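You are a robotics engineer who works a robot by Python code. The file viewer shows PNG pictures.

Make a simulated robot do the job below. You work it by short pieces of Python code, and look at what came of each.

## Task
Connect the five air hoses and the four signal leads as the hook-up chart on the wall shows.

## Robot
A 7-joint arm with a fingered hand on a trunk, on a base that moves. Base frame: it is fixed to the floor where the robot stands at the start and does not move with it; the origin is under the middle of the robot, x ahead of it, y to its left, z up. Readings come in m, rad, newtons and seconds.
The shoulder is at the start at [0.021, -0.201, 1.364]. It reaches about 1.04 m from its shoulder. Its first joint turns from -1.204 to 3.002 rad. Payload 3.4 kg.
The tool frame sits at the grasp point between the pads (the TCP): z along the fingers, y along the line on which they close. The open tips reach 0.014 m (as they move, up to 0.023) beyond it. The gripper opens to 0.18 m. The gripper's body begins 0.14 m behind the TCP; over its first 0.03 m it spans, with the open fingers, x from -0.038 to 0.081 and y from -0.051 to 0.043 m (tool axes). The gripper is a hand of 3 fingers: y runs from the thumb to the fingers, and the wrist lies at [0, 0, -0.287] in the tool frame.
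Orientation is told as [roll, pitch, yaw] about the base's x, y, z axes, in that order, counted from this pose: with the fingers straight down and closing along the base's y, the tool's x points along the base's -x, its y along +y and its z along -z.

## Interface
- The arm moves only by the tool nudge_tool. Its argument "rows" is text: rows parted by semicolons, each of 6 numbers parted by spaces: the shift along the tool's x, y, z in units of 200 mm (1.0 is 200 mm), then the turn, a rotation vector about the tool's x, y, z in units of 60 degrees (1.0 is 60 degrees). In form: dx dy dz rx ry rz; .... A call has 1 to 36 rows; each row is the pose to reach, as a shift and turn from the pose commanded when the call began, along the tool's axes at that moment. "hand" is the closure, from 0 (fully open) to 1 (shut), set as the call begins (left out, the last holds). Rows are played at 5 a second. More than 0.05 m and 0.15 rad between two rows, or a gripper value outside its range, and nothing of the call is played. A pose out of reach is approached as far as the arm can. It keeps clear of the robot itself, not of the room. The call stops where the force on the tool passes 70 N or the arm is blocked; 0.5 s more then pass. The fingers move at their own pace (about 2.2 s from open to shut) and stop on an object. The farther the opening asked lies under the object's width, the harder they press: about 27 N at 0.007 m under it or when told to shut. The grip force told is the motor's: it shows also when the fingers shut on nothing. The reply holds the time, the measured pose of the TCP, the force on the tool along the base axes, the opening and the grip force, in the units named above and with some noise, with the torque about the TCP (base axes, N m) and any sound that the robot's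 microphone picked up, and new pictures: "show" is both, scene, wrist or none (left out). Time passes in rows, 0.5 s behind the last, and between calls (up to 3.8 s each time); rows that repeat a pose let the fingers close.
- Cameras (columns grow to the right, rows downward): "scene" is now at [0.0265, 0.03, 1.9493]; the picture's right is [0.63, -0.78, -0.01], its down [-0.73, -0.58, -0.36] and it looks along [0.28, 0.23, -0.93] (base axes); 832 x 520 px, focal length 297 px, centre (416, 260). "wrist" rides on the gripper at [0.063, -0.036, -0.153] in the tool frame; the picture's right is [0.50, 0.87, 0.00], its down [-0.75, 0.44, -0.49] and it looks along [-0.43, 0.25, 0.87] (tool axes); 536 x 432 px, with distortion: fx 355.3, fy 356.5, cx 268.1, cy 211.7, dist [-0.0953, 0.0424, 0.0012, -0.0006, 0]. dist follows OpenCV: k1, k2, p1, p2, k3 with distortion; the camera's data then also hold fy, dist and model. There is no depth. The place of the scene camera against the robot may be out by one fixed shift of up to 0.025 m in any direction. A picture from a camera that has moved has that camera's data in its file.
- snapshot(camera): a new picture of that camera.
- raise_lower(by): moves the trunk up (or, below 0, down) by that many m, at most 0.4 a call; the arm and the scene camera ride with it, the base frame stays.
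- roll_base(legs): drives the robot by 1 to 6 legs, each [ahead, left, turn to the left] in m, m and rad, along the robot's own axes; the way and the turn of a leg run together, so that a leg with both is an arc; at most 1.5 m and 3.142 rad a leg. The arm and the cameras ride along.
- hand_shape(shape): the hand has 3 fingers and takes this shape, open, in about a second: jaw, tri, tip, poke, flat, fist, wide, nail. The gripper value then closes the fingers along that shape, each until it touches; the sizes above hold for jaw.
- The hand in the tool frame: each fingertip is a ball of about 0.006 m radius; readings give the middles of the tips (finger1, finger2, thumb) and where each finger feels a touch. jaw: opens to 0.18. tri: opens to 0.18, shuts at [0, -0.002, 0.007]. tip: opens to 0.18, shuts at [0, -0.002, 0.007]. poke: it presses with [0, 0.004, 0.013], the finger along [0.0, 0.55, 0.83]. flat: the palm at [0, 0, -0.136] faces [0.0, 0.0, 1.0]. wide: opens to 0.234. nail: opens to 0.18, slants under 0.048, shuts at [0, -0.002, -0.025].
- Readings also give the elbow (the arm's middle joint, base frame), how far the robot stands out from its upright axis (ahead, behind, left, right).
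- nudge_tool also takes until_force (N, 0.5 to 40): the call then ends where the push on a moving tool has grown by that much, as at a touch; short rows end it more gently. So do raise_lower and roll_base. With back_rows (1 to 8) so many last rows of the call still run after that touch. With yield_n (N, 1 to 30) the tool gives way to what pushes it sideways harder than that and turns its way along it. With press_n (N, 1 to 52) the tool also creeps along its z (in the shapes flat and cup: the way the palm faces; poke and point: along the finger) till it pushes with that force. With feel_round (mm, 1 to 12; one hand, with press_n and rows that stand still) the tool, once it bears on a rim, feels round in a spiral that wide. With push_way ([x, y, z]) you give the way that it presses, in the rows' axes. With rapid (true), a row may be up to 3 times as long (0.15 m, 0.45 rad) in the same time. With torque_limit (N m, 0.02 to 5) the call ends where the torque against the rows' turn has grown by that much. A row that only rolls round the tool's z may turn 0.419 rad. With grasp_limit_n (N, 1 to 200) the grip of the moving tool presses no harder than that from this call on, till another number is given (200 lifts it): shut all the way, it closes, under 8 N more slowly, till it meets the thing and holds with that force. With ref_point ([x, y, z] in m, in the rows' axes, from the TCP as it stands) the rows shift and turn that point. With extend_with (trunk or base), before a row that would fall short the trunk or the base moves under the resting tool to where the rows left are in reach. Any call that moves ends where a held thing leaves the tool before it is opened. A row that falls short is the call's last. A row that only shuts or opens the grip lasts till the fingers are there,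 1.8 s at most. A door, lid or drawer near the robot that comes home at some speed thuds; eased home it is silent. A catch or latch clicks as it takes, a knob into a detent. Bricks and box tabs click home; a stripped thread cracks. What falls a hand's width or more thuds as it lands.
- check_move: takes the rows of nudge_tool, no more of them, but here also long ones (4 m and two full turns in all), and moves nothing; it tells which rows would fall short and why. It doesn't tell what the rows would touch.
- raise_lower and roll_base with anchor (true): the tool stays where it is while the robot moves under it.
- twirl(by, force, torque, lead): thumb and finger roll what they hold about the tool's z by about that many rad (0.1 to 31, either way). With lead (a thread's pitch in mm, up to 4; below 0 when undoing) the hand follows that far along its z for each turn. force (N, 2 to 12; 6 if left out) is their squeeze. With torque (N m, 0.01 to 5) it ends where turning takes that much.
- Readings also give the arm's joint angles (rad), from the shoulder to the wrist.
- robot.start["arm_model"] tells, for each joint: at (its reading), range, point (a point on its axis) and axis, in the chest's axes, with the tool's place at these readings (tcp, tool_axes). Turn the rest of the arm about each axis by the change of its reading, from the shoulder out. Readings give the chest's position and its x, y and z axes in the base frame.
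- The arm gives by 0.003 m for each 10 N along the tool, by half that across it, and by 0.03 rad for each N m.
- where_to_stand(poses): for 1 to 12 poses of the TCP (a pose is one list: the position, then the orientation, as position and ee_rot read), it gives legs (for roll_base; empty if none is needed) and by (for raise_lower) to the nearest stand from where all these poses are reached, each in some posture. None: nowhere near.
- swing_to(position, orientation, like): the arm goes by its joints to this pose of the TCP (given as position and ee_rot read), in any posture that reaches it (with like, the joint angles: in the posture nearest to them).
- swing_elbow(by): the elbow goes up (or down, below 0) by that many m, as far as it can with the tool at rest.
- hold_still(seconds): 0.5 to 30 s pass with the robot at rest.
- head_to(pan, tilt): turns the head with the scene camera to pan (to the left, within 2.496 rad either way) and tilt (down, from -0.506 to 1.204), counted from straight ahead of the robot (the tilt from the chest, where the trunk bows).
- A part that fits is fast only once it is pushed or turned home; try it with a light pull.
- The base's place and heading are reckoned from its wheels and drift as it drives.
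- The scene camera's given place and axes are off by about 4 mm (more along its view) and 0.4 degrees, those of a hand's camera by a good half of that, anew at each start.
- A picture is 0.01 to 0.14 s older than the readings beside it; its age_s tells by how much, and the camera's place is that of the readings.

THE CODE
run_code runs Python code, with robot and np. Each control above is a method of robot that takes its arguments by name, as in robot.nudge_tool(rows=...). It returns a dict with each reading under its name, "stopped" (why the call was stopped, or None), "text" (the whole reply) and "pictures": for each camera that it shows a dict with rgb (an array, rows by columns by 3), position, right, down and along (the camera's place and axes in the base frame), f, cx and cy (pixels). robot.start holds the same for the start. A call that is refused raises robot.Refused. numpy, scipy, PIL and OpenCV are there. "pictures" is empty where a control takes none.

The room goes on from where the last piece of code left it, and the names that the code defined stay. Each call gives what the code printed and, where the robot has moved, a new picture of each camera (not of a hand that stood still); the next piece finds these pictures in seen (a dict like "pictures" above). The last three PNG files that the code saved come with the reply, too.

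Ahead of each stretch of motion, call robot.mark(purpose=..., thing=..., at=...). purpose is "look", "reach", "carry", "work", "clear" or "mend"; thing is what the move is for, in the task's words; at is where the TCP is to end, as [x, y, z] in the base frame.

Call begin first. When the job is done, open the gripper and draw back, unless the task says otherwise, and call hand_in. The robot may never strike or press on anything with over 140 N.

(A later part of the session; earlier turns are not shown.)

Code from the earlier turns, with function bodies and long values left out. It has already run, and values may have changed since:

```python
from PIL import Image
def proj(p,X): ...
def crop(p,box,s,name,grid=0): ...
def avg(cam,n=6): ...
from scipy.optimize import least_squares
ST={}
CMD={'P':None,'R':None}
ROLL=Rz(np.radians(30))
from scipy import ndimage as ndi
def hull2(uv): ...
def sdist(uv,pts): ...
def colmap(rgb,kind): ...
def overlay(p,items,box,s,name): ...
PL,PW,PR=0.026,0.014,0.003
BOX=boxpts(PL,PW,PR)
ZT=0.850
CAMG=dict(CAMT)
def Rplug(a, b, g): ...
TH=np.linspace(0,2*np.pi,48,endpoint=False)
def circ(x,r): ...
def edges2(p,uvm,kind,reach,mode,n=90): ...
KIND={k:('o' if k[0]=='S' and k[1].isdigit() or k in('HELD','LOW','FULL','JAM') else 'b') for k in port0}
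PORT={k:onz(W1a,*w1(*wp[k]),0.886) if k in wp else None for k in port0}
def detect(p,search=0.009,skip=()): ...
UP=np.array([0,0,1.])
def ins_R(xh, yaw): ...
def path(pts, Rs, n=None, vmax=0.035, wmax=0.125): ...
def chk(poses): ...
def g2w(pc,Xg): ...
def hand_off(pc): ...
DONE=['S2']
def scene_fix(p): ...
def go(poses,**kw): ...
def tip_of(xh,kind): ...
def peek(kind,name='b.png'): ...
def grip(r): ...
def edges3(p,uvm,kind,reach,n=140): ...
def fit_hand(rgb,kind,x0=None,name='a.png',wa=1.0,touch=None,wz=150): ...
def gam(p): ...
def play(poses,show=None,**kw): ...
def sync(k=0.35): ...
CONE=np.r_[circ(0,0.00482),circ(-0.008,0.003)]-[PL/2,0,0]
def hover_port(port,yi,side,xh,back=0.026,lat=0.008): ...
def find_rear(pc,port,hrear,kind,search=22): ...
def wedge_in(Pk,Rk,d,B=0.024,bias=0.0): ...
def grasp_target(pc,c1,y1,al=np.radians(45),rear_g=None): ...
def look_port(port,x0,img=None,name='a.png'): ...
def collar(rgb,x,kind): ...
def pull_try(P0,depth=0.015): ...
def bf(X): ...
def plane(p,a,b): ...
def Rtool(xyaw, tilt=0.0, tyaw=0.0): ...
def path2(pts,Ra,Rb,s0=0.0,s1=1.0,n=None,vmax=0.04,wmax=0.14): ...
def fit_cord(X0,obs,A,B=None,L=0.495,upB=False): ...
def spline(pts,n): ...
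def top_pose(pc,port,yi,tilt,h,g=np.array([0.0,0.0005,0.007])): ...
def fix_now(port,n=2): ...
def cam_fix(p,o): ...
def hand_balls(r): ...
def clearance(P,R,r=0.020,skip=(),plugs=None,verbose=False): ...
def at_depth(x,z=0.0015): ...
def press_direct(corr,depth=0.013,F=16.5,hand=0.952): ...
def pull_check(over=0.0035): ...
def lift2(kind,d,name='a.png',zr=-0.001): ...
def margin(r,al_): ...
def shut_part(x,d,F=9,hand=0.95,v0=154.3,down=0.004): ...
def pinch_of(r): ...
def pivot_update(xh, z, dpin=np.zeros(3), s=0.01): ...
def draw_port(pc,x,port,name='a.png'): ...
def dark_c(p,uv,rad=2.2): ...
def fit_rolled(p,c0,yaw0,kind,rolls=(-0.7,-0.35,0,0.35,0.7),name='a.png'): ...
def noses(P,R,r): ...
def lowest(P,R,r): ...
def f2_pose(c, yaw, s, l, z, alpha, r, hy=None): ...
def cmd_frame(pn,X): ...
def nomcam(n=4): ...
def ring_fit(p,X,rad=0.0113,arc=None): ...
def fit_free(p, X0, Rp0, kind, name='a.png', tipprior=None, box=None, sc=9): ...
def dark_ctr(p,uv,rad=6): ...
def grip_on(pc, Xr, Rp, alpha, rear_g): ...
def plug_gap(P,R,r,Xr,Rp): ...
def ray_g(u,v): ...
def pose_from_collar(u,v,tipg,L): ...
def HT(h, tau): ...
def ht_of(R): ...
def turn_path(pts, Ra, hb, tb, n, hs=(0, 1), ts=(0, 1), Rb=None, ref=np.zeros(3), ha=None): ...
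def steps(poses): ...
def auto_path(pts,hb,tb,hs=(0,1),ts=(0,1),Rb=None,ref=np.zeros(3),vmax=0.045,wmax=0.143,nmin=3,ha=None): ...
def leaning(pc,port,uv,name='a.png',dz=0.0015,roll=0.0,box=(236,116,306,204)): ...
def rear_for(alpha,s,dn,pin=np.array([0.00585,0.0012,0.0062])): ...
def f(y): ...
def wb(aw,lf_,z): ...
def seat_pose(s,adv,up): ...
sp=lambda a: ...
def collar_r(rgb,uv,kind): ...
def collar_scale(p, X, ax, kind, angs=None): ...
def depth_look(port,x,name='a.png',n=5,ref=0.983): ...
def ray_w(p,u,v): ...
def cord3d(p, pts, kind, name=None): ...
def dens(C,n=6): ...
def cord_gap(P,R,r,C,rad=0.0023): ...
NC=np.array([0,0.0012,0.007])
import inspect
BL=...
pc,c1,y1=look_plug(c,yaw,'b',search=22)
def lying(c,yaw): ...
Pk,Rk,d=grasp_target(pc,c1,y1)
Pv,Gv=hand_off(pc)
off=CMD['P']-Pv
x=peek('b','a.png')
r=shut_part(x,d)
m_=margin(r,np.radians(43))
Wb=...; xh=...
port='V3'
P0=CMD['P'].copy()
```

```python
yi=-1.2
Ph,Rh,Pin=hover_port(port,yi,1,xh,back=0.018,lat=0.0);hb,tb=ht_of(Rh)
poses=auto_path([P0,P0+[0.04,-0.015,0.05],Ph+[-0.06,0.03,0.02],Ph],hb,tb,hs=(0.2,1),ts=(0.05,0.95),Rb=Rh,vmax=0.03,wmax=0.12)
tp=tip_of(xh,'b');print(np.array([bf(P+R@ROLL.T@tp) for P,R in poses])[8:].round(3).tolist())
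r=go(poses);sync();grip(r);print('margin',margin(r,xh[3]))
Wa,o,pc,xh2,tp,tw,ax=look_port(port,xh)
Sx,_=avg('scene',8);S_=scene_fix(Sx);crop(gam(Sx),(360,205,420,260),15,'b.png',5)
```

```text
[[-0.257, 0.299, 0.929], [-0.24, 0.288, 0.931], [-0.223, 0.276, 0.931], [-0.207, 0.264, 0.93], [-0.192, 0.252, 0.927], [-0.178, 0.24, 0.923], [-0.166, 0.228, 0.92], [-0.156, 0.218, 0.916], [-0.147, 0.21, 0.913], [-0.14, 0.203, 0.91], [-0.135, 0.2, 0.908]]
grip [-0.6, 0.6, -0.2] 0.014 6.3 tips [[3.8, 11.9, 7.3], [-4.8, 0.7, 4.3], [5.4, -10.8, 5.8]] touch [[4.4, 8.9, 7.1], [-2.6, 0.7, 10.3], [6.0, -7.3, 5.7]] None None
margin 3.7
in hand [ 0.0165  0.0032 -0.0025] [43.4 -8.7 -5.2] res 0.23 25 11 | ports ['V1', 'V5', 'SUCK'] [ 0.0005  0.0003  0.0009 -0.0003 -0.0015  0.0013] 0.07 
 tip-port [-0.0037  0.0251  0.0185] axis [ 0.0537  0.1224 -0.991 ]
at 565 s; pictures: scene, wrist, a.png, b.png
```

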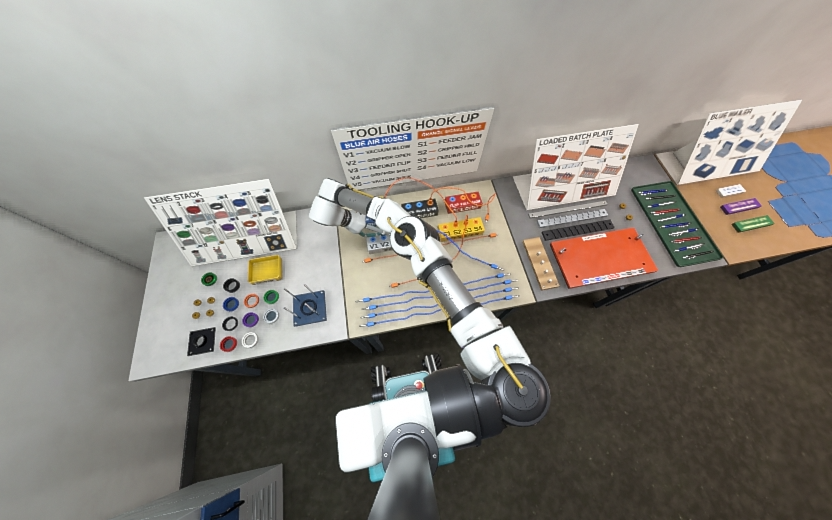

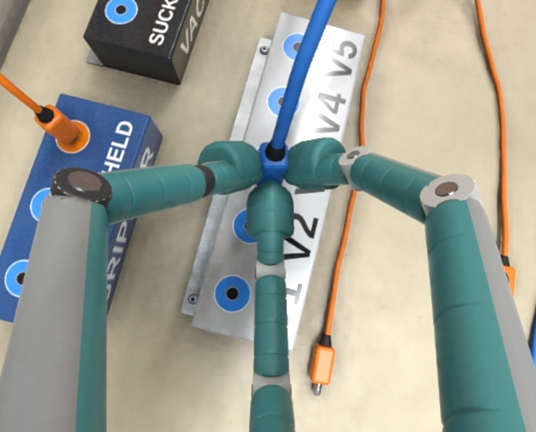

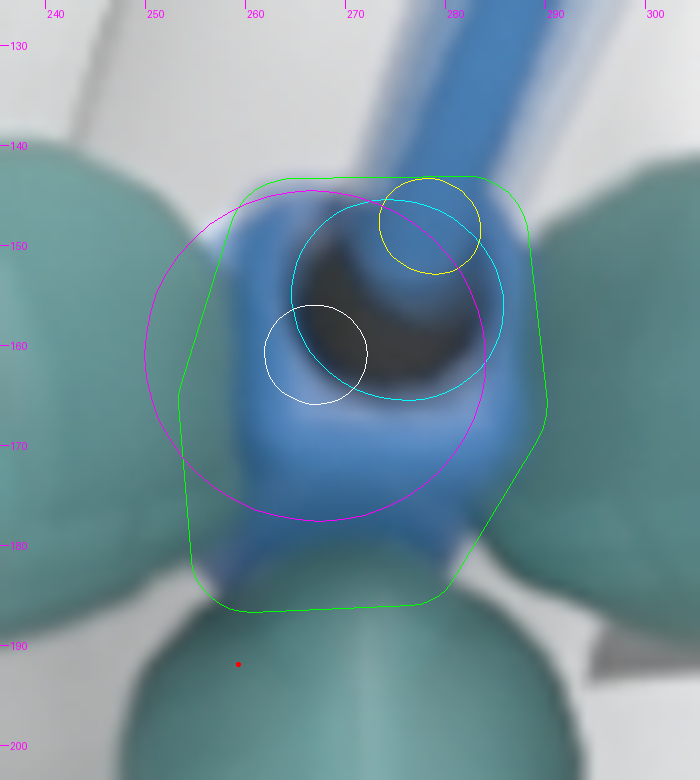

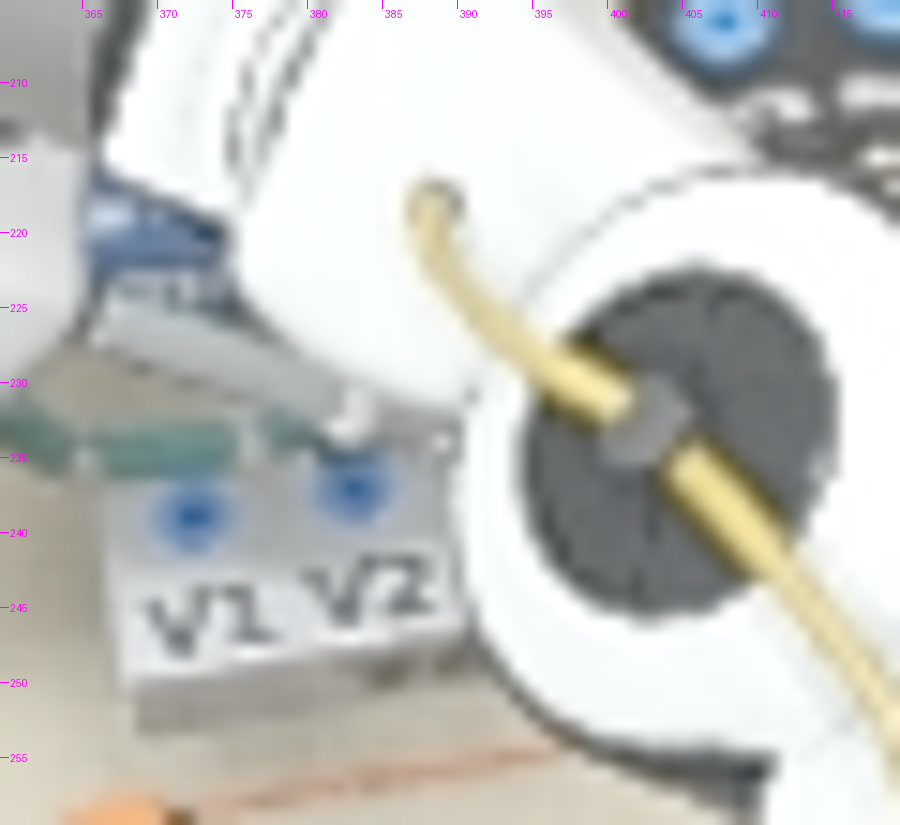

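```python
Wa,_=avg('wrist',8)
x0=xh.copy();x0[:3]=[0.0152,0.0025,-0.002];x0[3]=np.radians(43)
xh2,tp,*e_=fit_hand(Wa['rgb'],'b',x0,'b.png',wz=2000);print(xh2[:3],np.degrees(xh2[3:6]).round(1),tp,e_)
crop(Wa,(240,125,310,200),13,'a.png',5)
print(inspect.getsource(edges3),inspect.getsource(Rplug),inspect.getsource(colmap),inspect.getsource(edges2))
print(CAMG['position'],CAMG['along'],CAMG['right'],CONE.min(0),CONE.max(0))
```

```text
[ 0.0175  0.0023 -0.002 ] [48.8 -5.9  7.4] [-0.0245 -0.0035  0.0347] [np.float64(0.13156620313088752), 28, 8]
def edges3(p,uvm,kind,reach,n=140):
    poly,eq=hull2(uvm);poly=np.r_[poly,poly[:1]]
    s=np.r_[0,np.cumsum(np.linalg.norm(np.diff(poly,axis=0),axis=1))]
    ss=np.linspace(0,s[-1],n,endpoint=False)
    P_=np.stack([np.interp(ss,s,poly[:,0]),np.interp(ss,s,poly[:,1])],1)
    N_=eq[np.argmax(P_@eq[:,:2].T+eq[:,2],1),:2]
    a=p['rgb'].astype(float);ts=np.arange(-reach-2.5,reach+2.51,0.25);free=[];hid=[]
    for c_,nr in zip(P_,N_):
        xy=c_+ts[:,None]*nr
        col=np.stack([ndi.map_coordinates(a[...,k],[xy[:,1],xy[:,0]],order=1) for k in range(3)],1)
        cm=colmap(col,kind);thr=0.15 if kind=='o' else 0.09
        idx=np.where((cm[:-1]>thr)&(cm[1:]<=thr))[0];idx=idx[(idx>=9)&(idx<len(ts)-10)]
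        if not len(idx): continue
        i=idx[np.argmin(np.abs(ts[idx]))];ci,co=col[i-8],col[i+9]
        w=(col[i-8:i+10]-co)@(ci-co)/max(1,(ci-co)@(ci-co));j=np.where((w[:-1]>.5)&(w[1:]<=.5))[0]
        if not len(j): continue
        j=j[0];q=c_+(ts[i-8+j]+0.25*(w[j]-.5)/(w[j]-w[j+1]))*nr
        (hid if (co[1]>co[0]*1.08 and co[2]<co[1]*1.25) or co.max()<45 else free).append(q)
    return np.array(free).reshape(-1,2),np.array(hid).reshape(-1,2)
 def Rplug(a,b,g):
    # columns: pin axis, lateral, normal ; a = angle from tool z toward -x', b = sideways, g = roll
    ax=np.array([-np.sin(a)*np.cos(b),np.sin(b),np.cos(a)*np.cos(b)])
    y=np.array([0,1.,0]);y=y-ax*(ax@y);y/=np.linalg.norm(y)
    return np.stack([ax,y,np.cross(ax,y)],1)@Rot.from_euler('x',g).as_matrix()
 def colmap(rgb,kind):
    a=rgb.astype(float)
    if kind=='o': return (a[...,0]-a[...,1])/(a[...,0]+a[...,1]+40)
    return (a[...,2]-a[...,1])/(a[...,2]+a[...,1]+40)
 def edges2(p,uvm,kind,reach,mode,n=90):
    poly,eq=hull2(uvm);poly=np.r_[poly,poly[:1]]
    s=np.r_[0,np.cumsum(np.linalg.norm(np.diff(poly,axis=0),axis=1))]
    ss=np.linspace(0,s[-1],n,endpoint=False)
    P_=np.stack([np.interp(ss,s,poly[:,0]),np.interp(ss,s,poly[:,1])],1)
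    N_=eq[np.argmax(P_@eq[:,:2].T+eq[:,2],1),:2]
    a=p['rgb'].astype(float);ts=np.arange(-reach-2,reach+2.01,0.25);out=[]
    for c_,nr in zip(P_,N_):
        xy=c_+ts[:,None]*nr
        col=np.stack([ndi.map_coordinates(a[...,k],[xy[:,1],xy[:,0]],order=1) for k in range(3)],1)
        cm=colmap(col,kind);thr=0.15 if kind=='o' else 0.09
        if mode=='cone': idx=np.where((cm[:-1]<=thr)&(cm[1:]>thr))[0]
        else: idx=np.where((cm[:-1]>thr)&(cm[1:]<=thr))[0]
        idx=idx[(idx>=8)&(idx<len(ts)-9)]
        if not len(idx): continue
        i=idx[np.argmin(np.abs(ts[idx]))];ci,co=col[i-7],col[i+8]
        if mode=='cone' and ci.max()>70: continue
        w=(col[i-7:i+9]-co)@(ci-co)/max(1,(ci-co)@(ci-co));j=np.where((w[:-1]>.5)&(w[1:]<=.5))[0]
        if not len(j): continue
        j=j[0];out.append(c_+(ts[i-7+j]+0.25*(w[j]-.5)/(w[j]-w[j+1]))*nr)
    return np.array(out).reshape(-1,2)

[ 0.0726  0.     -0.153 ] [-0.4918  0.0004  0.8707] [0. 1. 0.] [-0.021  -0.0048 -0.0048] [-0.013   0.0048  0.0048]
at 571 s; pictures: b.png, a.png
```

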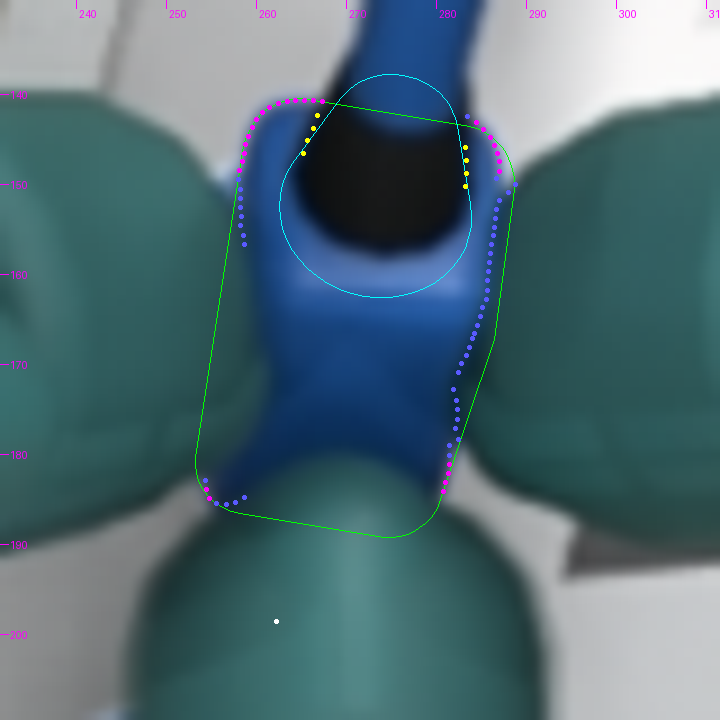

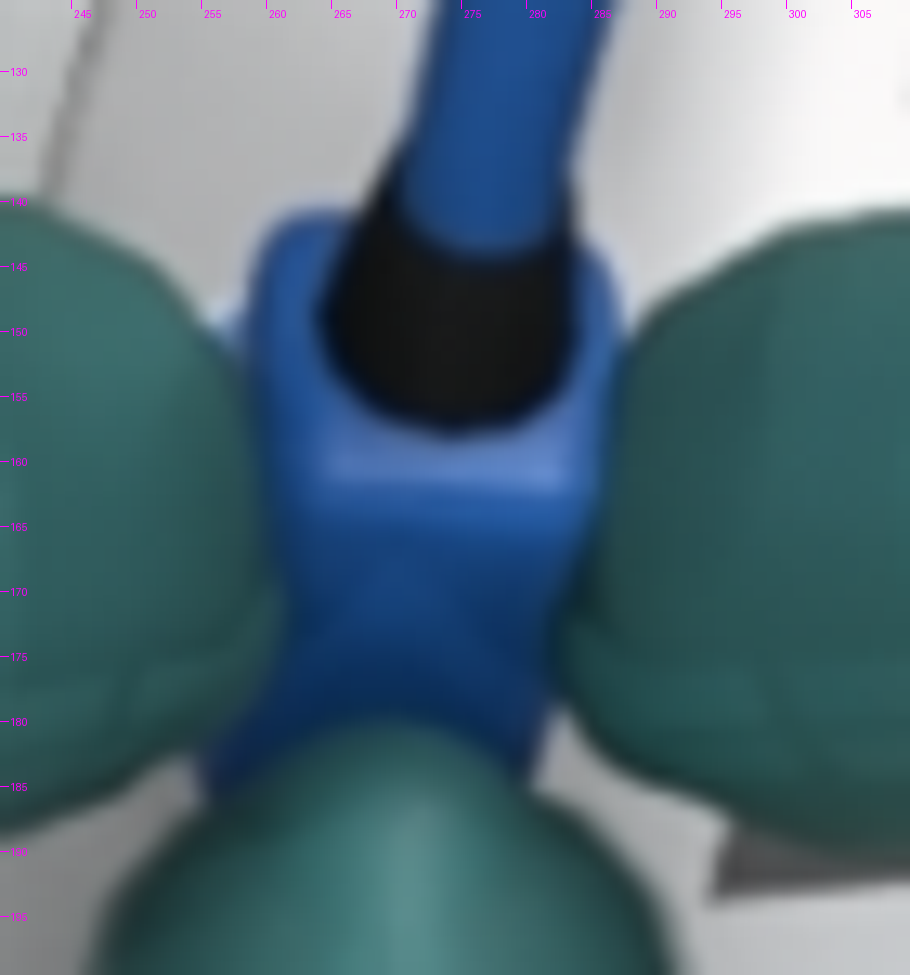

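```python
Wa,rr=avg('wrist',1);print(rr.get('time'),rr.get('touch'),rr.get('fingertips'))
crop(Wa,(240,115,310,200),12,'a.png',5)
Image.fromarray(Wa['rgb']).save('b.png')
```

```text
None None None
at 571 s; pictures: a.png, b.png
```

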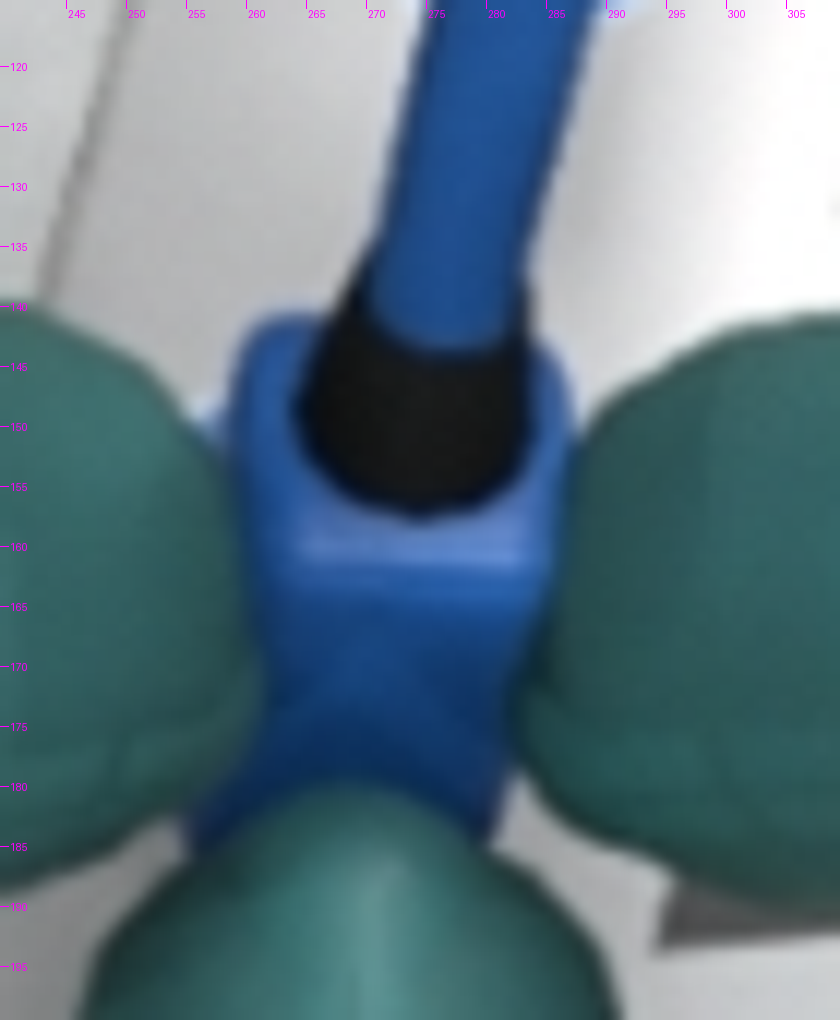

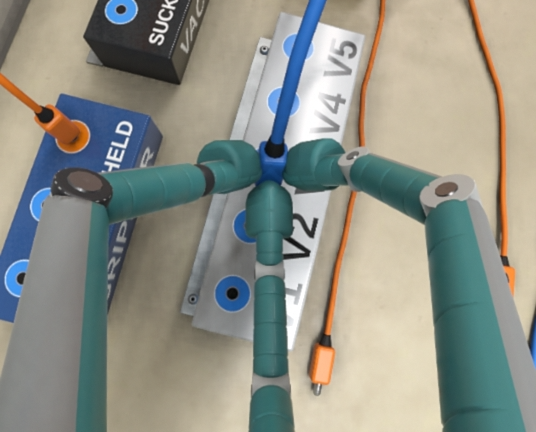

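```python
from skimage import measure
```

```text
Traceback (most recent call last):
  File "code260", line 1, in <module>
    from skimage import measure
ModuleNotFoundError: No module named 'skimage'
at 571 s; pictures: none, as the robot has not moved
```

```python
def black_edges(rgb,uvm,reach,n=70):
    # sub-pixel points where the black collar ends, searched along the normals of the model outline
    poly,eq=hull2(uvm);poly=np.r_[poly,poly[:1]];s=np.r_[0,np.cumsum(np.linalg.norm(np.diff(poly,axis=0),axis=1))]
    ss=np.linspace(0,s[-1],n,endpoint=False);P_=np.stack([np.interp(ss,s,poly[:,0]),np.interp(ss,s,poly[:,1])],1)
    N_=eq[np.argmax(P_@eq[:,:2].T+eq[:,2],1),:2];return P_,N_
def cross_black(a,P_,N_,reach):
    ts=np.arange(-reach-2,reach+2.01,0.25);out=[]
    for c_,nr in zip(P_,N_):
        xy=c_+ts[:,None]*nr;v=ndi.map_coordinates(a,[xy[:,1],xy[:,0]],order=1);g=np.gradient(v)
        g2=g.copy();g2[:7]=0;g2[-7:]=0;i=np.argmax(g2-0.15*np.abs(ts))
        if i<7 or i>len(ts)-8: continue
        lo,hi=v[i-7],v[i+7]
        if lo>62 or hi-lo<28: continue
        w=(v[i-7:i+8]-lo)/(hi-lo);j=np.where((w[:-1]<.5)&(w[1:]>=.5))[0]
        if len(j): j=j[0];out.append(c_+(ts[i-7+j]+0.25*(.5-w[j])/(w[j+1]-w[j]))*nr)
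    return np.array(out).reshape(-1,2)
RH={'b':0.00295,'o':0.0023}
def fit_held(rgb,kind,x0,name='a.png',wz=60,cam=None,wh=1.0,box=(236,122,310,204)):
    p=dict(CAMG if cam is None else cam);p['rgb']=rgb;x=np.r_[x0[:6],0.00482];xp=x.copy();B=BOX+[PL/2,0,0]
    a=rgb.astype(float)[...,2 if kind=='b' else 0]
    T=lambda x,Q:proj(p,x[:3]+Q@Rplug(*x[3:6]).T)
    mb=lambda x:T(x,B);mc=lambda x:T(x,np.r_[circ(0,0.00482),circ(-0.008,0.0031)]);mh=lambda x:T(x,circ(-0.008,RH[kind]))
    for reach in (5,3.5,2.5,1.5,1.5):
        E,H=edges3(p,mb(x),kind,reach)
        ch=mh(x).mean(0);rh=np.linalg.norm(mh(x)-ch,axis=1).max();up=ch-T(x,np.zeros((1,3)))[0]+[0,-2];up/=np.linalg.norm(up)
        P_,N_=black_edges(rgb,mc(x),reach);k=(P_-ch)@up<-0.25*rh;C=cross_black(a,P_[k],N_[k],reach)
        P_,N_=black_edges(rgb,mh(x),reach,30);k=N_@up<-0.55;X=cross_black(a,P_[k],-N_[k],reach)
        if len(E): E=E[sdist(mc(x),E)>1.5]
        def f(x):
            h=sdist(mb(x),H)
            return np.r_[sdist(mb(x),E),np.where(h>0,h,0.03*h),sdist(mc(x),C),wh*sdist(mh(x),X),(x[3:6]-xp[3:6])*np.array([1.5,3,3]),(x[2]-xp[2])*wz]
        x[:6]=least_squares(f,x[:6],loss='soft_l1' if reach>3 else 'cauchy',f_scale=0.5,x_scale=[1e-3]*3+[.03]*3).x
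    tip=tip_of(x,kind)
    if name: overlay(gam(p),[('hull',mb(x),(0,255,0)),('hull',mc(x),(0,255,255)),('hull',mh(x),(255,128,0)),('pts',E,(255,0,255)),('pts',H,(90,90,255)),('pts',C,(255,255,0)),('pts',X,(255,255,255))],box,9,name)
    print('rear',x[:3],np.degrees(x[3:6]).round(1),'tip',tip,'res',[round(float(np.sqrt(np.mean(sdist(m,q)**2))),2) if len(q) else None for m,q in ((mb(x),E),(mc(x),C),(mh(x),X))],len(E),len(C),len(X));return x
Wa,_=avg('wrist',6)
x0=np.r_[0.0178,0.0027,0.003,np.radians([55,-6,6])]
xa=fit_held(Wa['rgb'],'b',x0,'a.png');xb=fit_held(Wa['rgb'],'b',x0,None,wh=0)
xc=fit_held(Wb['rgb'],'b',xh,'b.png');xc=fit_held(Wb['rgb'],'b',xh,None,wh=0)
```

```text
rear [0.015  0.0028 0.0093] [58.6 -7.6 -1. ] tip [-0.0324 -0.0046  0.0382] res [0.15, 0.34, 0.12] 23 47 12
rear [0.015  0.0028 0.0092] [58.9 -7.8 -0.8] tip [-0.0325 -0.0048  0.0379] res [0.17, 0.33, 0.19] 24 47 12
rear [ 0.0129  0.0025 -0.0023] [36.8 -3.7  4. ] tip [-0.0205 -0.0011  0.0424] res [0.41, 0.26, 0.21] 26 29 9
rear [ 0.0131  0.0026 -0.0028] [37.  -5.2  2.9] tip [-0.0204 -0.0025  0.0418] res [0.27, 0.3, 0.61] 26 28 8
at 571 s; pictures: a.png, b.png
```

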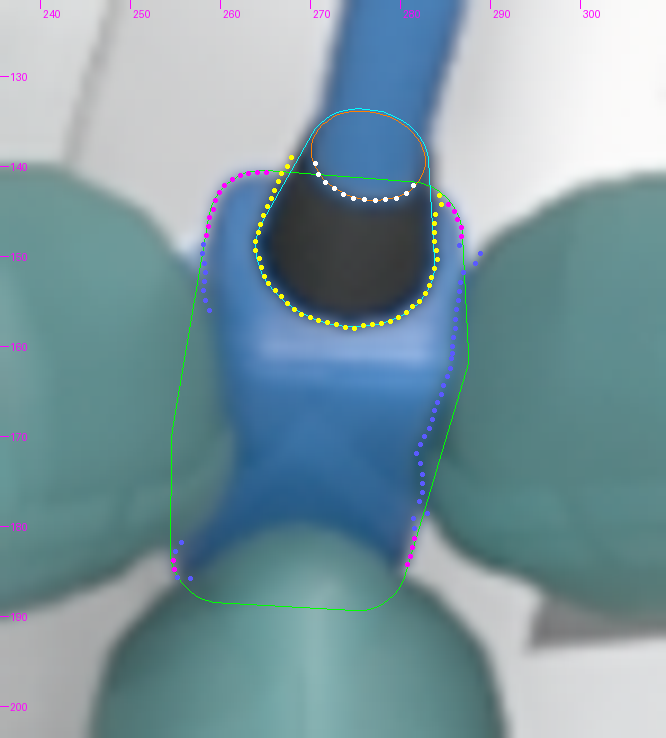

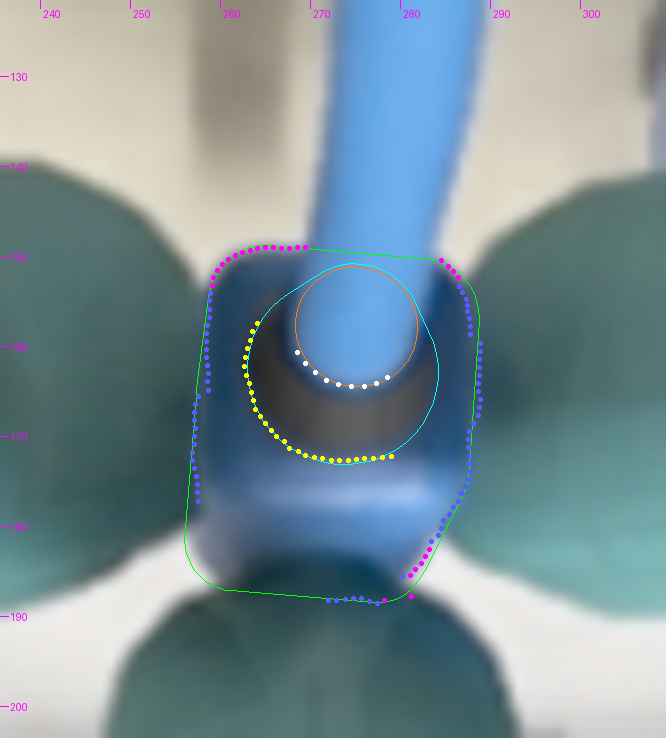

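```python
x0=xa.copy();x0[2]=0.0075
xh=fit_held(Wa['rgb'],'b',x0,None,wz=1500)
o=detect(Wa,skip=DONE+[port]);pc,xx,ee=cam_fix(Wa,o);print(list(o),ee)
def aim2(pc,xh,port,yi,lean=0.0):
    # as aim, with the plug's rear left leaning ahead by lean
    tp=tip_of(xh,KIND[port]);Pv,Gv=hand_off(pc);Gc=CMD['R']@ROLL.T
    x=xh.copy();x[3]-=lean;Rd=ins_R(x,yi)
    return PORT[port]-(Rd@ROLL.T)@tp+(CMD['P']-Pv),(Gc@Gv.T)@Rd
Pm,Rm=aim2(pc,xh,port,yi,np.radians(12))
print('tip now',g2w(pc,tip_of(xh,'b'))-PORT[port],Pm-CMD['P'],chk([(Pm,Rm),(Pm-0.03*UP,Rm)]))
r=go(path([CMD['P'],Pm+0.014*UP,Pm+0.005*UP],[CMD['R'],Rm],n=5));grip(r)
Wa,_=avg('wrist',2);xh1=fit_held(Wa['rgb'],'b',xh,'a.png',wz=600)
o=detect(Wa,skip=DONE+[port]);pc,xx,ee=cam_fix(Wa,o);print(list(o),ee,'tip',g2w(pc,tip_of(xh1,'b'))-PORT[port])
```

```text
rear [0.0152 0.0028 0.0087] [58.6 -7.6 -0.8] tip [-0.0322 -0.0047  0.0376] res [0.21, 0.32, 0.13] 23 47 12
['V1', 'SUCK'] 0.03534969982945313
tip now [-0.0076  0.0327  0.0121] [ 0.0084 -0.0244 -0.0123] every row is in reach
grip [-0.6, -0.2, 0.8] 0.0144 6.8 tips [[3.8, 11.9, 7.3], [-4.8, 0.7, 4.3], [5.4, -10.8, 5.8]] touch [[5.0, 8.2, 6.9], [-4.5, -2.8, 11.2], [5.9, -6.2, 5.7]] None None
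rear [0.0153 0.0027 0.0094] [62.5 -7.8  0.4] tip [-0.0339 -0.005   0.035 ] res [0.3, 0.28, 0.21] 22 47 12
['V1', 'V2', 'SHUT', 'SUCK', 'BLOW'] 0.1771359760922735 tip [-0.0009  0.0032  0.0068]
at 573 s; pictures: scene, wrist, a.png
```

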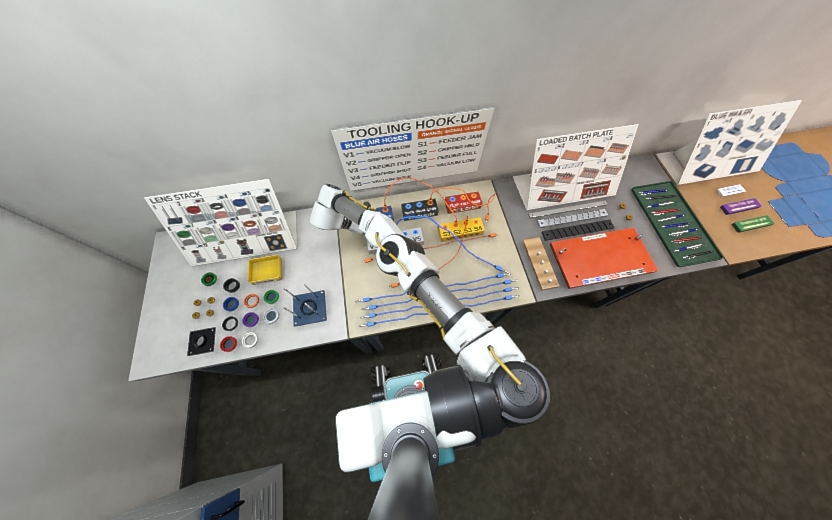

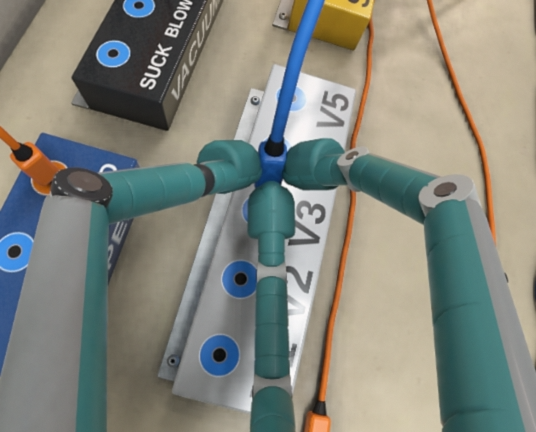

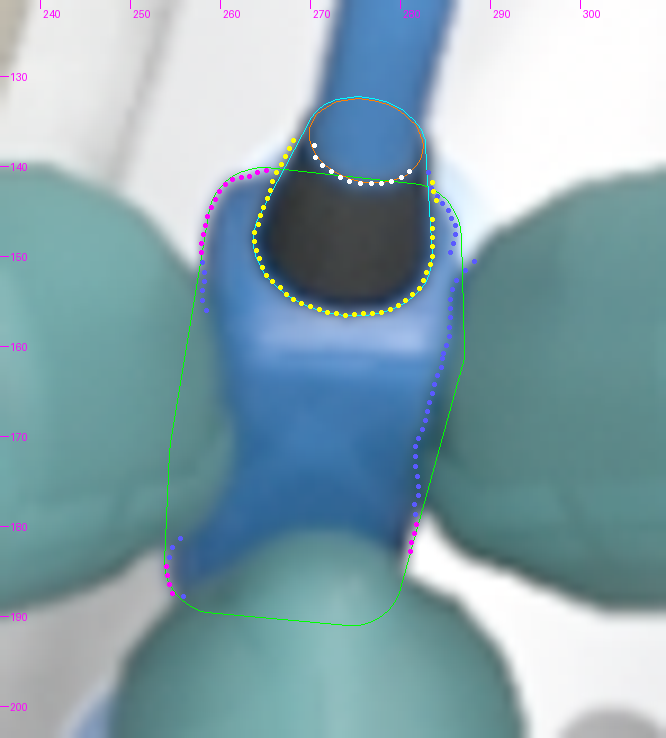

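```python
xh=xh1;err=g2w(pc,tip_of(xh,'b'))-PORT[port];dd=np.array([np.cos(yi),np.sin(yi),0])
Pm=CMD['P']-err+0.0005*dd;Rm=CMD['R']
poses=[(Pm+0.004*UP,Rm),(Pm+0.001*UP,Rm),(Pm-0.002*UP,Rm),(Pm-0.005*UP-0.001*dd,Rm),(Pm-0.008*UP-0.002*dd,Rm)]
r=play(poses,until_force=2);grip(r);print(ST['P']-Pm)
Wa,_=avg('wrist',2);xh1=fit_held(Wa['rgb'],'b',xh,'a.png',wz=300)
o=detect(Wa,skip=DONE+[port]);pc,xx,ee=cam_fix(Wa,o);print(list(o),ee,'tip',g2w(pc,tip_of(xh1,'b'))-PORT[port],'rear',g2w(pc,xh1[:3])-PORT[port])
```

```text
grip [-0.4, 0.2, -0.5] 0.0135 6.5 tips [[4.6, 12.0, 7.0], [-5.2, -0.2, 4.6], [5.4, -10.8, 5.8]] touch [[5.2, 8.2, 7.3], [-4.2, -3.0, 12.5], [6.1, -6.1, 7.4]] None None
[-0.0002  0.0017 -0.0076]
rear [0.0159 0.0025 0.0092] [60.1 -7.4  1.2] tip [-0.0323 -0.0047  0.0369] res [0.33, 0.3, 0.16] 21 47 11
['V1', 'V2', 'SUCK'] 0.1591371076838186 tip [ 0.0003 -0.0019 -0.0084] rear [ 0.0049 -0.014   0.0461]
at 575 s; pictures: scene, wrist, a.png
```

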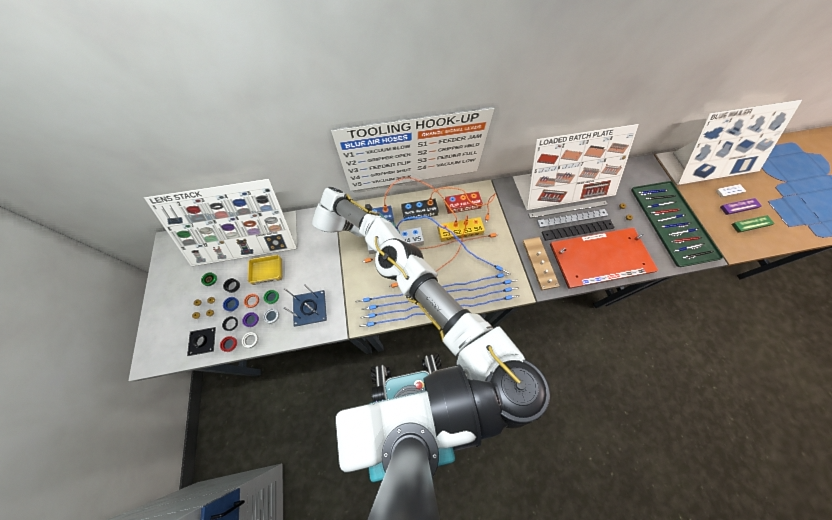

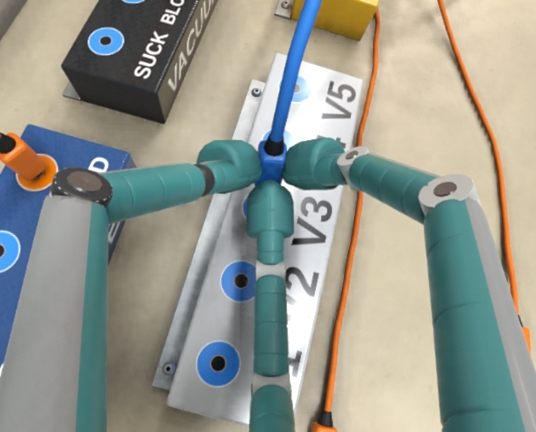

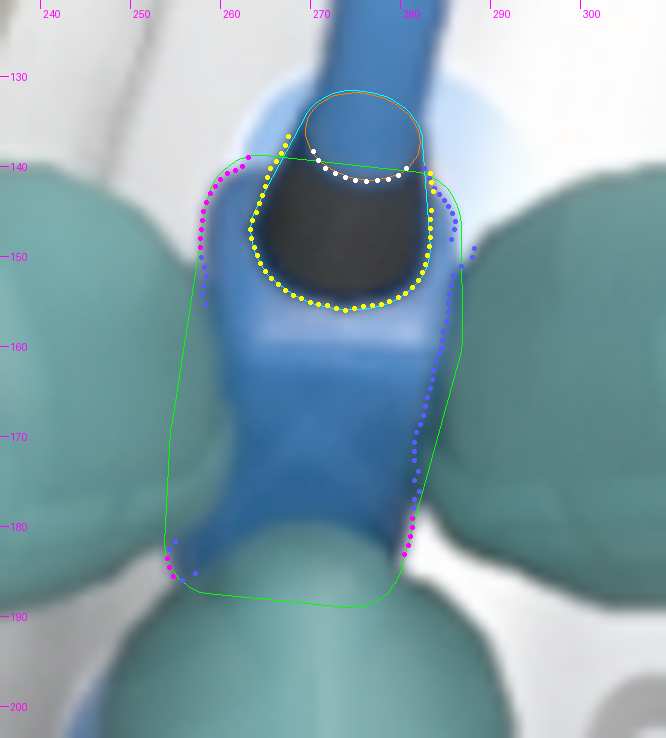

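```python
rear=g2w(pc,xh1[:3])-PORT[port];P0=CMD['P'].copy()
lat=-np.r_[rear[:2],0]*0.8
poses=[(P0+lat*a-h*UP,Rm) for a,h in ((0.3,0.001),(0.6,0.003),(0.85,0.006),(1,0.009),(1,0.012),(1,0.015),(1,0.018),(1,0.021),(1,0.024))]
r=play(poses,until_force=3.5);grip(r);print(ST['P']-P0)
if r['stopped']: CMD['P'],CMD['R']=np.r_[(P0+lat)[:2],ST['P'][2]],Rm
Wa,_=avg('wrist',3);x0=xh1.copy();x0[3]=np.radians(50);x0[2]=0.007;xh2=fit_held(Wa['rgb'],'b',x0,'a.png',wz=60)
o=detect(Wa,skip=DONE+[port]);pc,xx,ee=cam_fix(Wa,o);print(list(o),ee,'tip',g2w(pc,tip_of(xh2,'b'))-PORT[port],'rear',g2w(pc,xh2[:3])-PORT[port])
```

```text
grip [-1.7, -0.3, -1.8] 0.0135 8.5 tips [[3.5, 11.8, 7.0], [-2.7, 0.5, 4.2], [5.1, -9.6, 5.8]] touch [[4.5, 8.6, 6.7], [0.3, 1.5, 9.8], [5.3, -6.0, 5.7]] stopped in row 5: the force on the tool changed by as much as was asked; the commanded pose now lies on the row's line, as far along as the tool got None
[-0.0015  0.0078 -0.0043]
rear [0.0142 0.0035 0.0085] [48.1 -5.9 -3.2] tip [-0.0272 -0.0023  0.0457] res [0.18, 0.22, 0.08] 23 45 10
['V1', 'V2', 'SUCK'] 0.02163306875922899 tip [-0.0005 -0.0039 -0.0156] rear [ 0.0016 -0.0047  0.0403]
at 578 s; pictures: scene, wrist, a.png
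```

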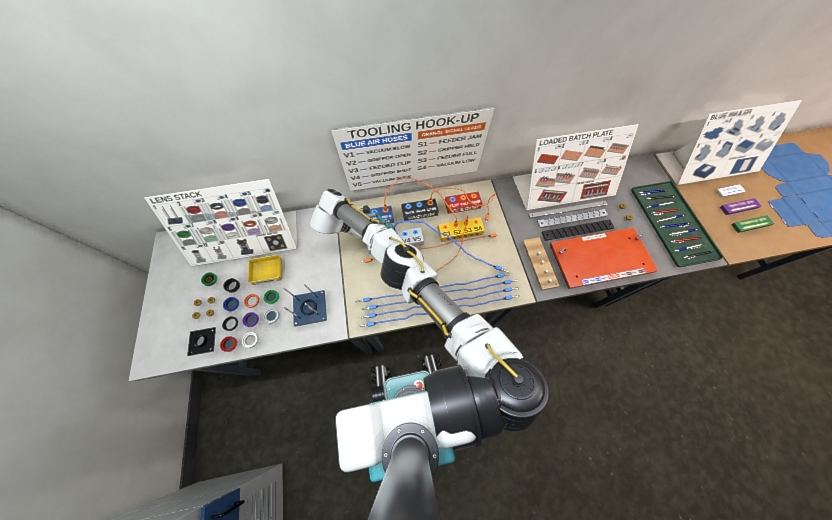

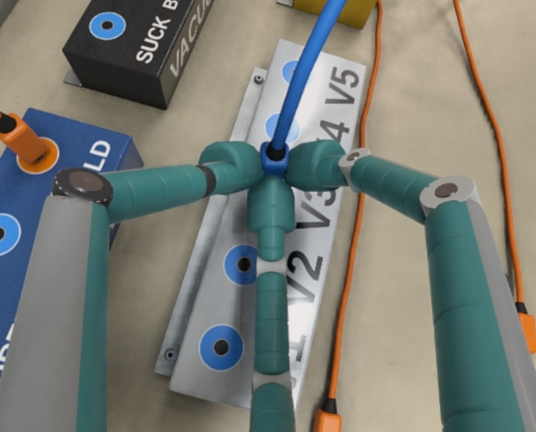

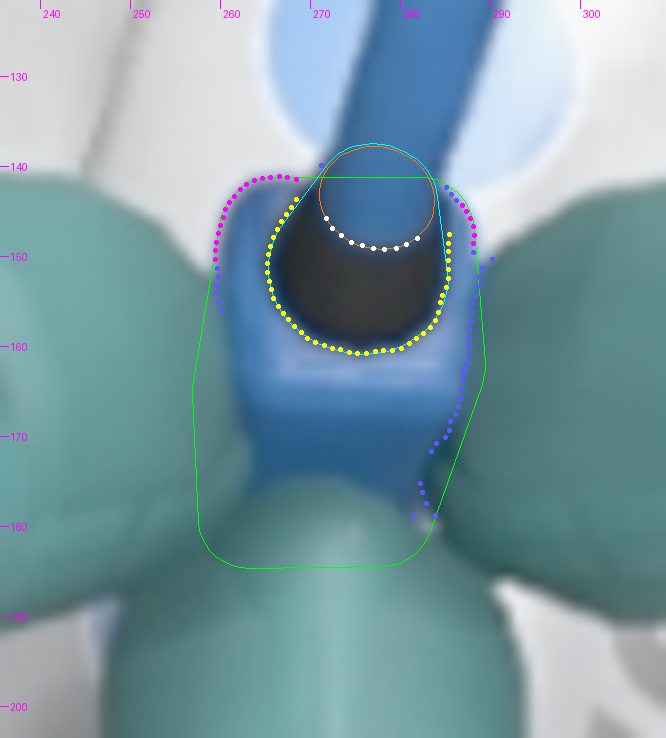

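```python
P0=ST['P']+np.array([-0.0008,0.0005,0])
poses=[(P0-h*UP,Rm) for h in np.arange(0.002,0.0221,0.003)]
r=play(poses,until_force=4);grip(r);print(ST['P']-P0)
if r['stopped']: CMD['P'],CMD['R']=np.r_[P0[:2],ST['P'][2]],Rm
Wa,_=avg('wrist',3);xh2=fit_held(Wa['rgb'],'b',xh2,'a.png',wz=60)
o=detect(Wa,skip=DONE+[port]);pc,xx,ee=cam_fix(Wa,o);print(list(o),ee,'tip',g2w(pc,tip_of(xh2,'b'))-PORT[port],'rear',g2w(pc,xh2[:3])-PORT[port])
```

```text
grip [-1.2, 1.7, 1.1] 0.0132 9.6 tips [[4.2, 10.7, 7.1], [-1.2, 0.9, 3.5], [5.1, -9.6, 5.8]] touch [[4.8, 8.2, 7.2], [-0.3, 2.9, 10.7], [5.8, -6.0, 5.7]] stopped in row 3: the force on the tool changed by as much as was asked; the commanded pose now lies on the row's line, as far along as the tool got None
[ 0.0006 -0.0012 -0.0009]
rear [0.015  0.0032 0.0079] [49.  -5.  -2.4] tip [-0.0271 -0.0017  0.0445] res [0.13, 0.22, 0.13] 20 46 10
['V1', 'V2', 'SUCK'] 0.06691460967670082 tip [-0.0009 -0.0039 -0.0151] rear [ 0.0024 -0.0053  0.0408]
at 579 s; pictures: scene, wrist, a.png
```

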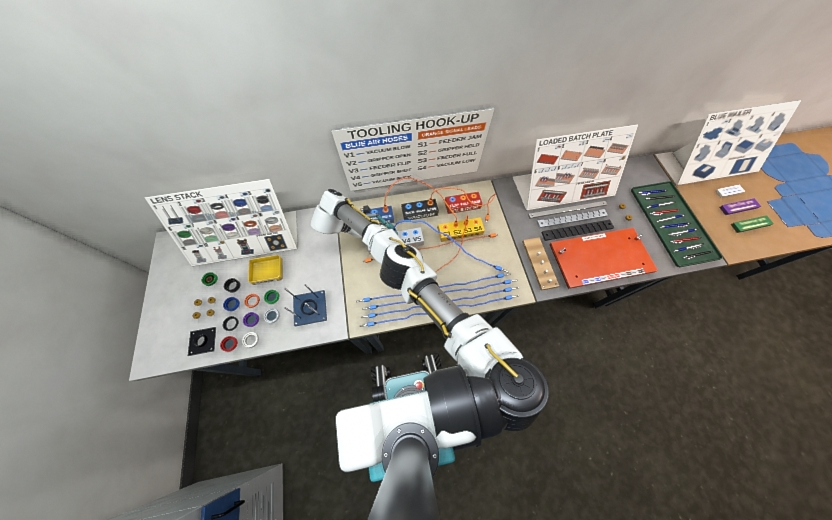

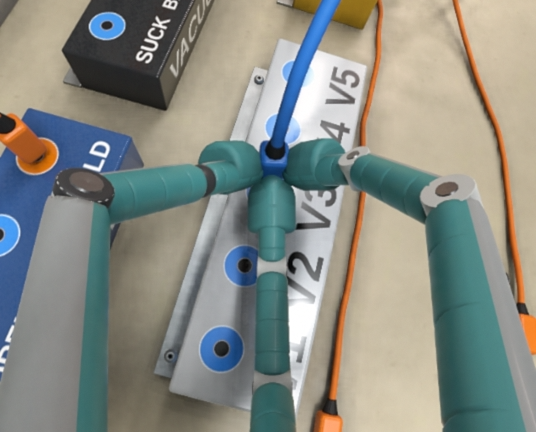

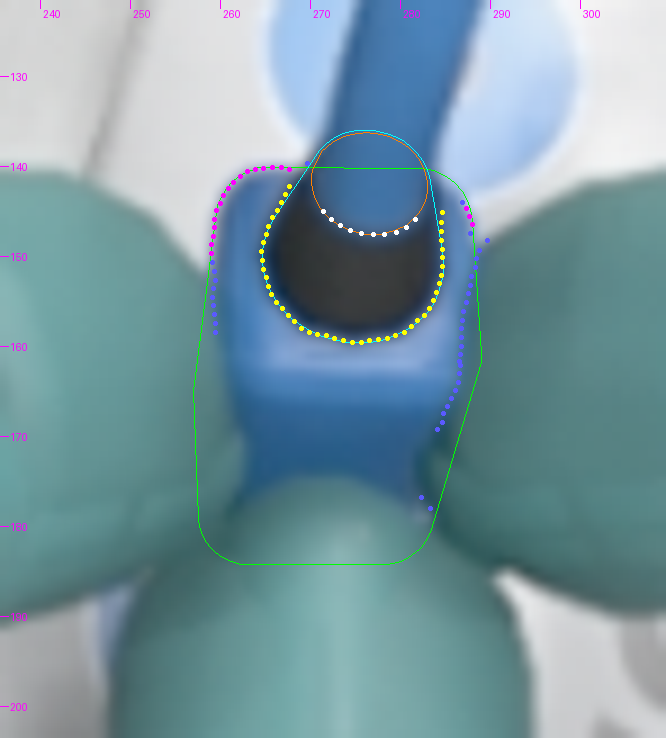

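```python
def upright(Xr,yi):
    dd=np.array([np.cos(yi),np.sin(yi),0]);lf=np.array([-dd[1],dd[0],0]);return np.stack([-UP,-lf,np.cross(-UP,-lf)],1)
def cage_path(pc,Xp,yi,hb,tb,gap=0.0105,r_=0.0194,verbose=True):
    dd=np.array([np.cos(yi),np.sin(yi),0]);Pv,Gv=hand_off(pc);off=CMD['P']-Pv
    N0=CMD['P']+CMD['R']@ROLL.T@NC;N1=Xp+gap*UP+off
    poses=auto_path([N0,0.5*(N0+N1)+0.003*UP-0.002*dd,N1],hb,tb,hs=(0.3,1),ts=(0.0,0.95),ref=NC)
    if verbose: print(len(poses),chk(poses),[plug_gap(P-off,R,r_,Xp,upright(Xp,yi))[1] for P,R in poses],min(clearance(P-off,R,r_) for P,R in poses))
    return poses
Xp=PORT[port]+np.array([0.001,-0.003,0.042])
poses=cage_path(pc,Xp,yi,-1.35,np.radians(11))
P0=CMD['P'].copy()
robot.mark(purpose='work',thing='press the air hose plug home in V3',at=poses[-1][0].tolist())
r=go([(P0,CMD['R'])]+poses,hand=0.86);grip(r)
pc,o=fix_now(port,4);Pv,Gv=hand_off(pc)
Rp=Gv.T@upright(Xp,yi);x0=np.r_[Gv.T@(Xp-Pv),np.radians(14),0,0];print(x0)
lean,cpx,rad=find_rear(pc,port,0.042,'b',25);print(list(o),lean,cpx)
overlay(gam(pc),[('hull',cpx+np.c_[np.cos(TH),np.sin(TH)]*rad,(0,255,255)),('pts',proj(pc,PORT[port]+np.outer([0,0.042],UP)),(255,0,0)),('pts',proj(CAMG,NC),(0,255,0))],(215,115,325,225),8,'a.png')
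```

```text
7 every row is in reach [-0.0006, 0.0011, 0.0027, 0.005, 0.0071, 0.0079, 0.0075] (0.0099, 'f2 thimble / block')
grip [0.1, 0.2, -1.3] 0.0252 0.0 tips [[9.2, 18.0, 7.4], [-19.3, -0.1, 7.1], [9.8, -16.0, 7.6]] touch [] None None
[-0.0036  0.0016  0.0165  0.2443  0.      0.    ]
['V4', 'V5'] [-0.0006 -0.0009  0.    ] [273.2931 183.5274]
at 583 s; pictures: scene, wrist, a.png
```

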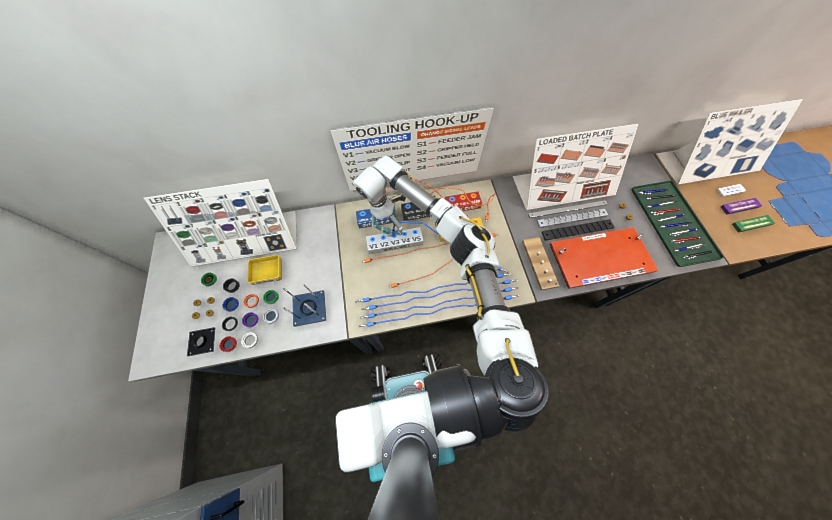

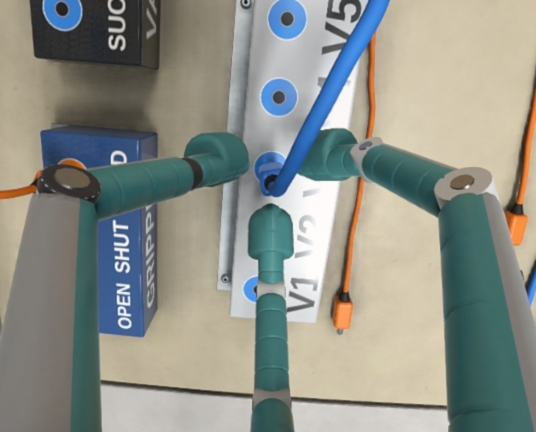

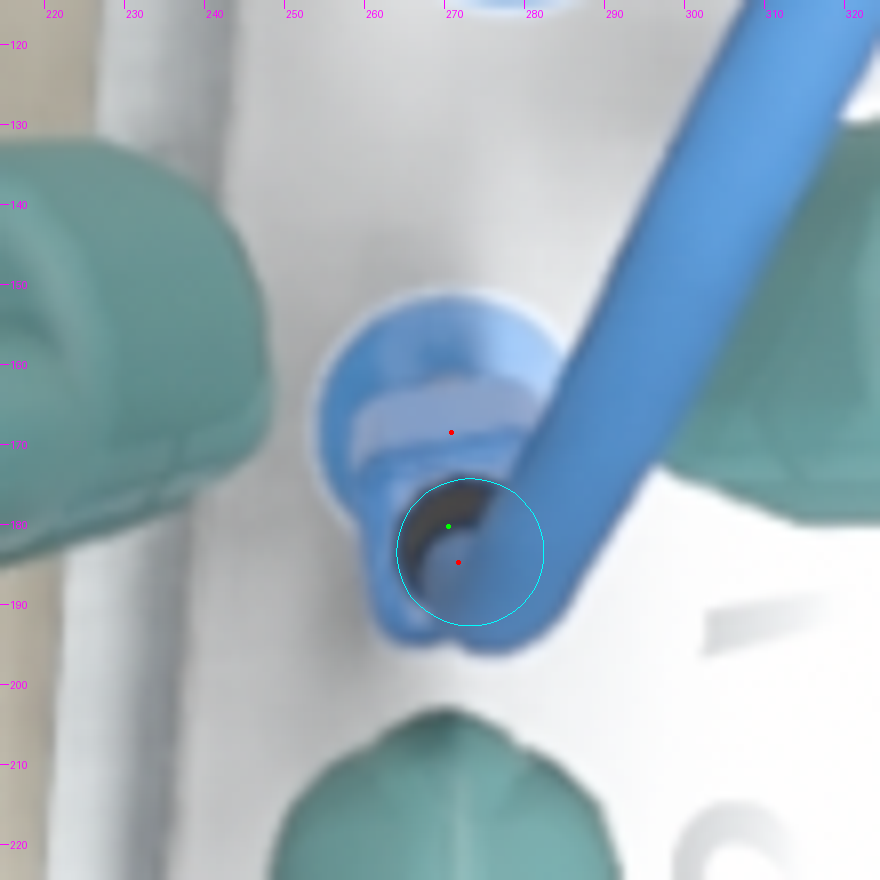

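```python
def nc_of(pc,port): return g2w(pc,NC)-PORT[port]
def cage_down(pc,port,lean=np.zeros(3),hand=0.962,hmin=0.026,F=3.5):
    e=nc_of(pc,port);R_=CMD['R'];P1=CMD['P']-np.r_[(e-lean)[:2],0]
    r=play([(P1,R_)]*2,hand=hand,grasp_limit_n=8);grip(r)
    P1=P1-0.7*np.r_[lean[:2],0]
    r=play([(P1-h*UP,R_) for h in np.arange(0.003,e[2]-hmin+0.002,0.003)],until_force=F);grip(r)
    if r['stopped']: CMD['P'],CMD['R']=np.r_[P1[:2],ST['P'][2]],R_
    pc,o=fix_now(port,3);print(list(o),'NC',nc_of(pc,port));crop(gam(pc),(215,115,325,225),7,'a.png',10);return pc
pc=cage_down(pc,port,lean*0.5)
```

```text
grip [-0.1, -0.6, 0.5] 0.0075 3.4 tips [[6.5, 9.2, 7.1], [-9.3, 0.3, 6.9], [5.1, -8.5, 6.5]] touch [] None None
grip [-0.6, -0.1, -0.1] 0.0053 1.4 tips [[4.5, 8.7, 7.1], [-7.8, -0.1, 7.4], [4.9, -7.8, 7.1]] touch [[2.2, 3.2, 8.8], None, [2.8, -2.3, 8.8]] stopped in row 4: the force on the tool changed by as much as was asked; the commanded pose now lies on the row's line, as far along as the tool got None
['V4'] NC [0.0004 0.0007 0.0489]
at 586 s; pictures: scene, wrist, a.png
```

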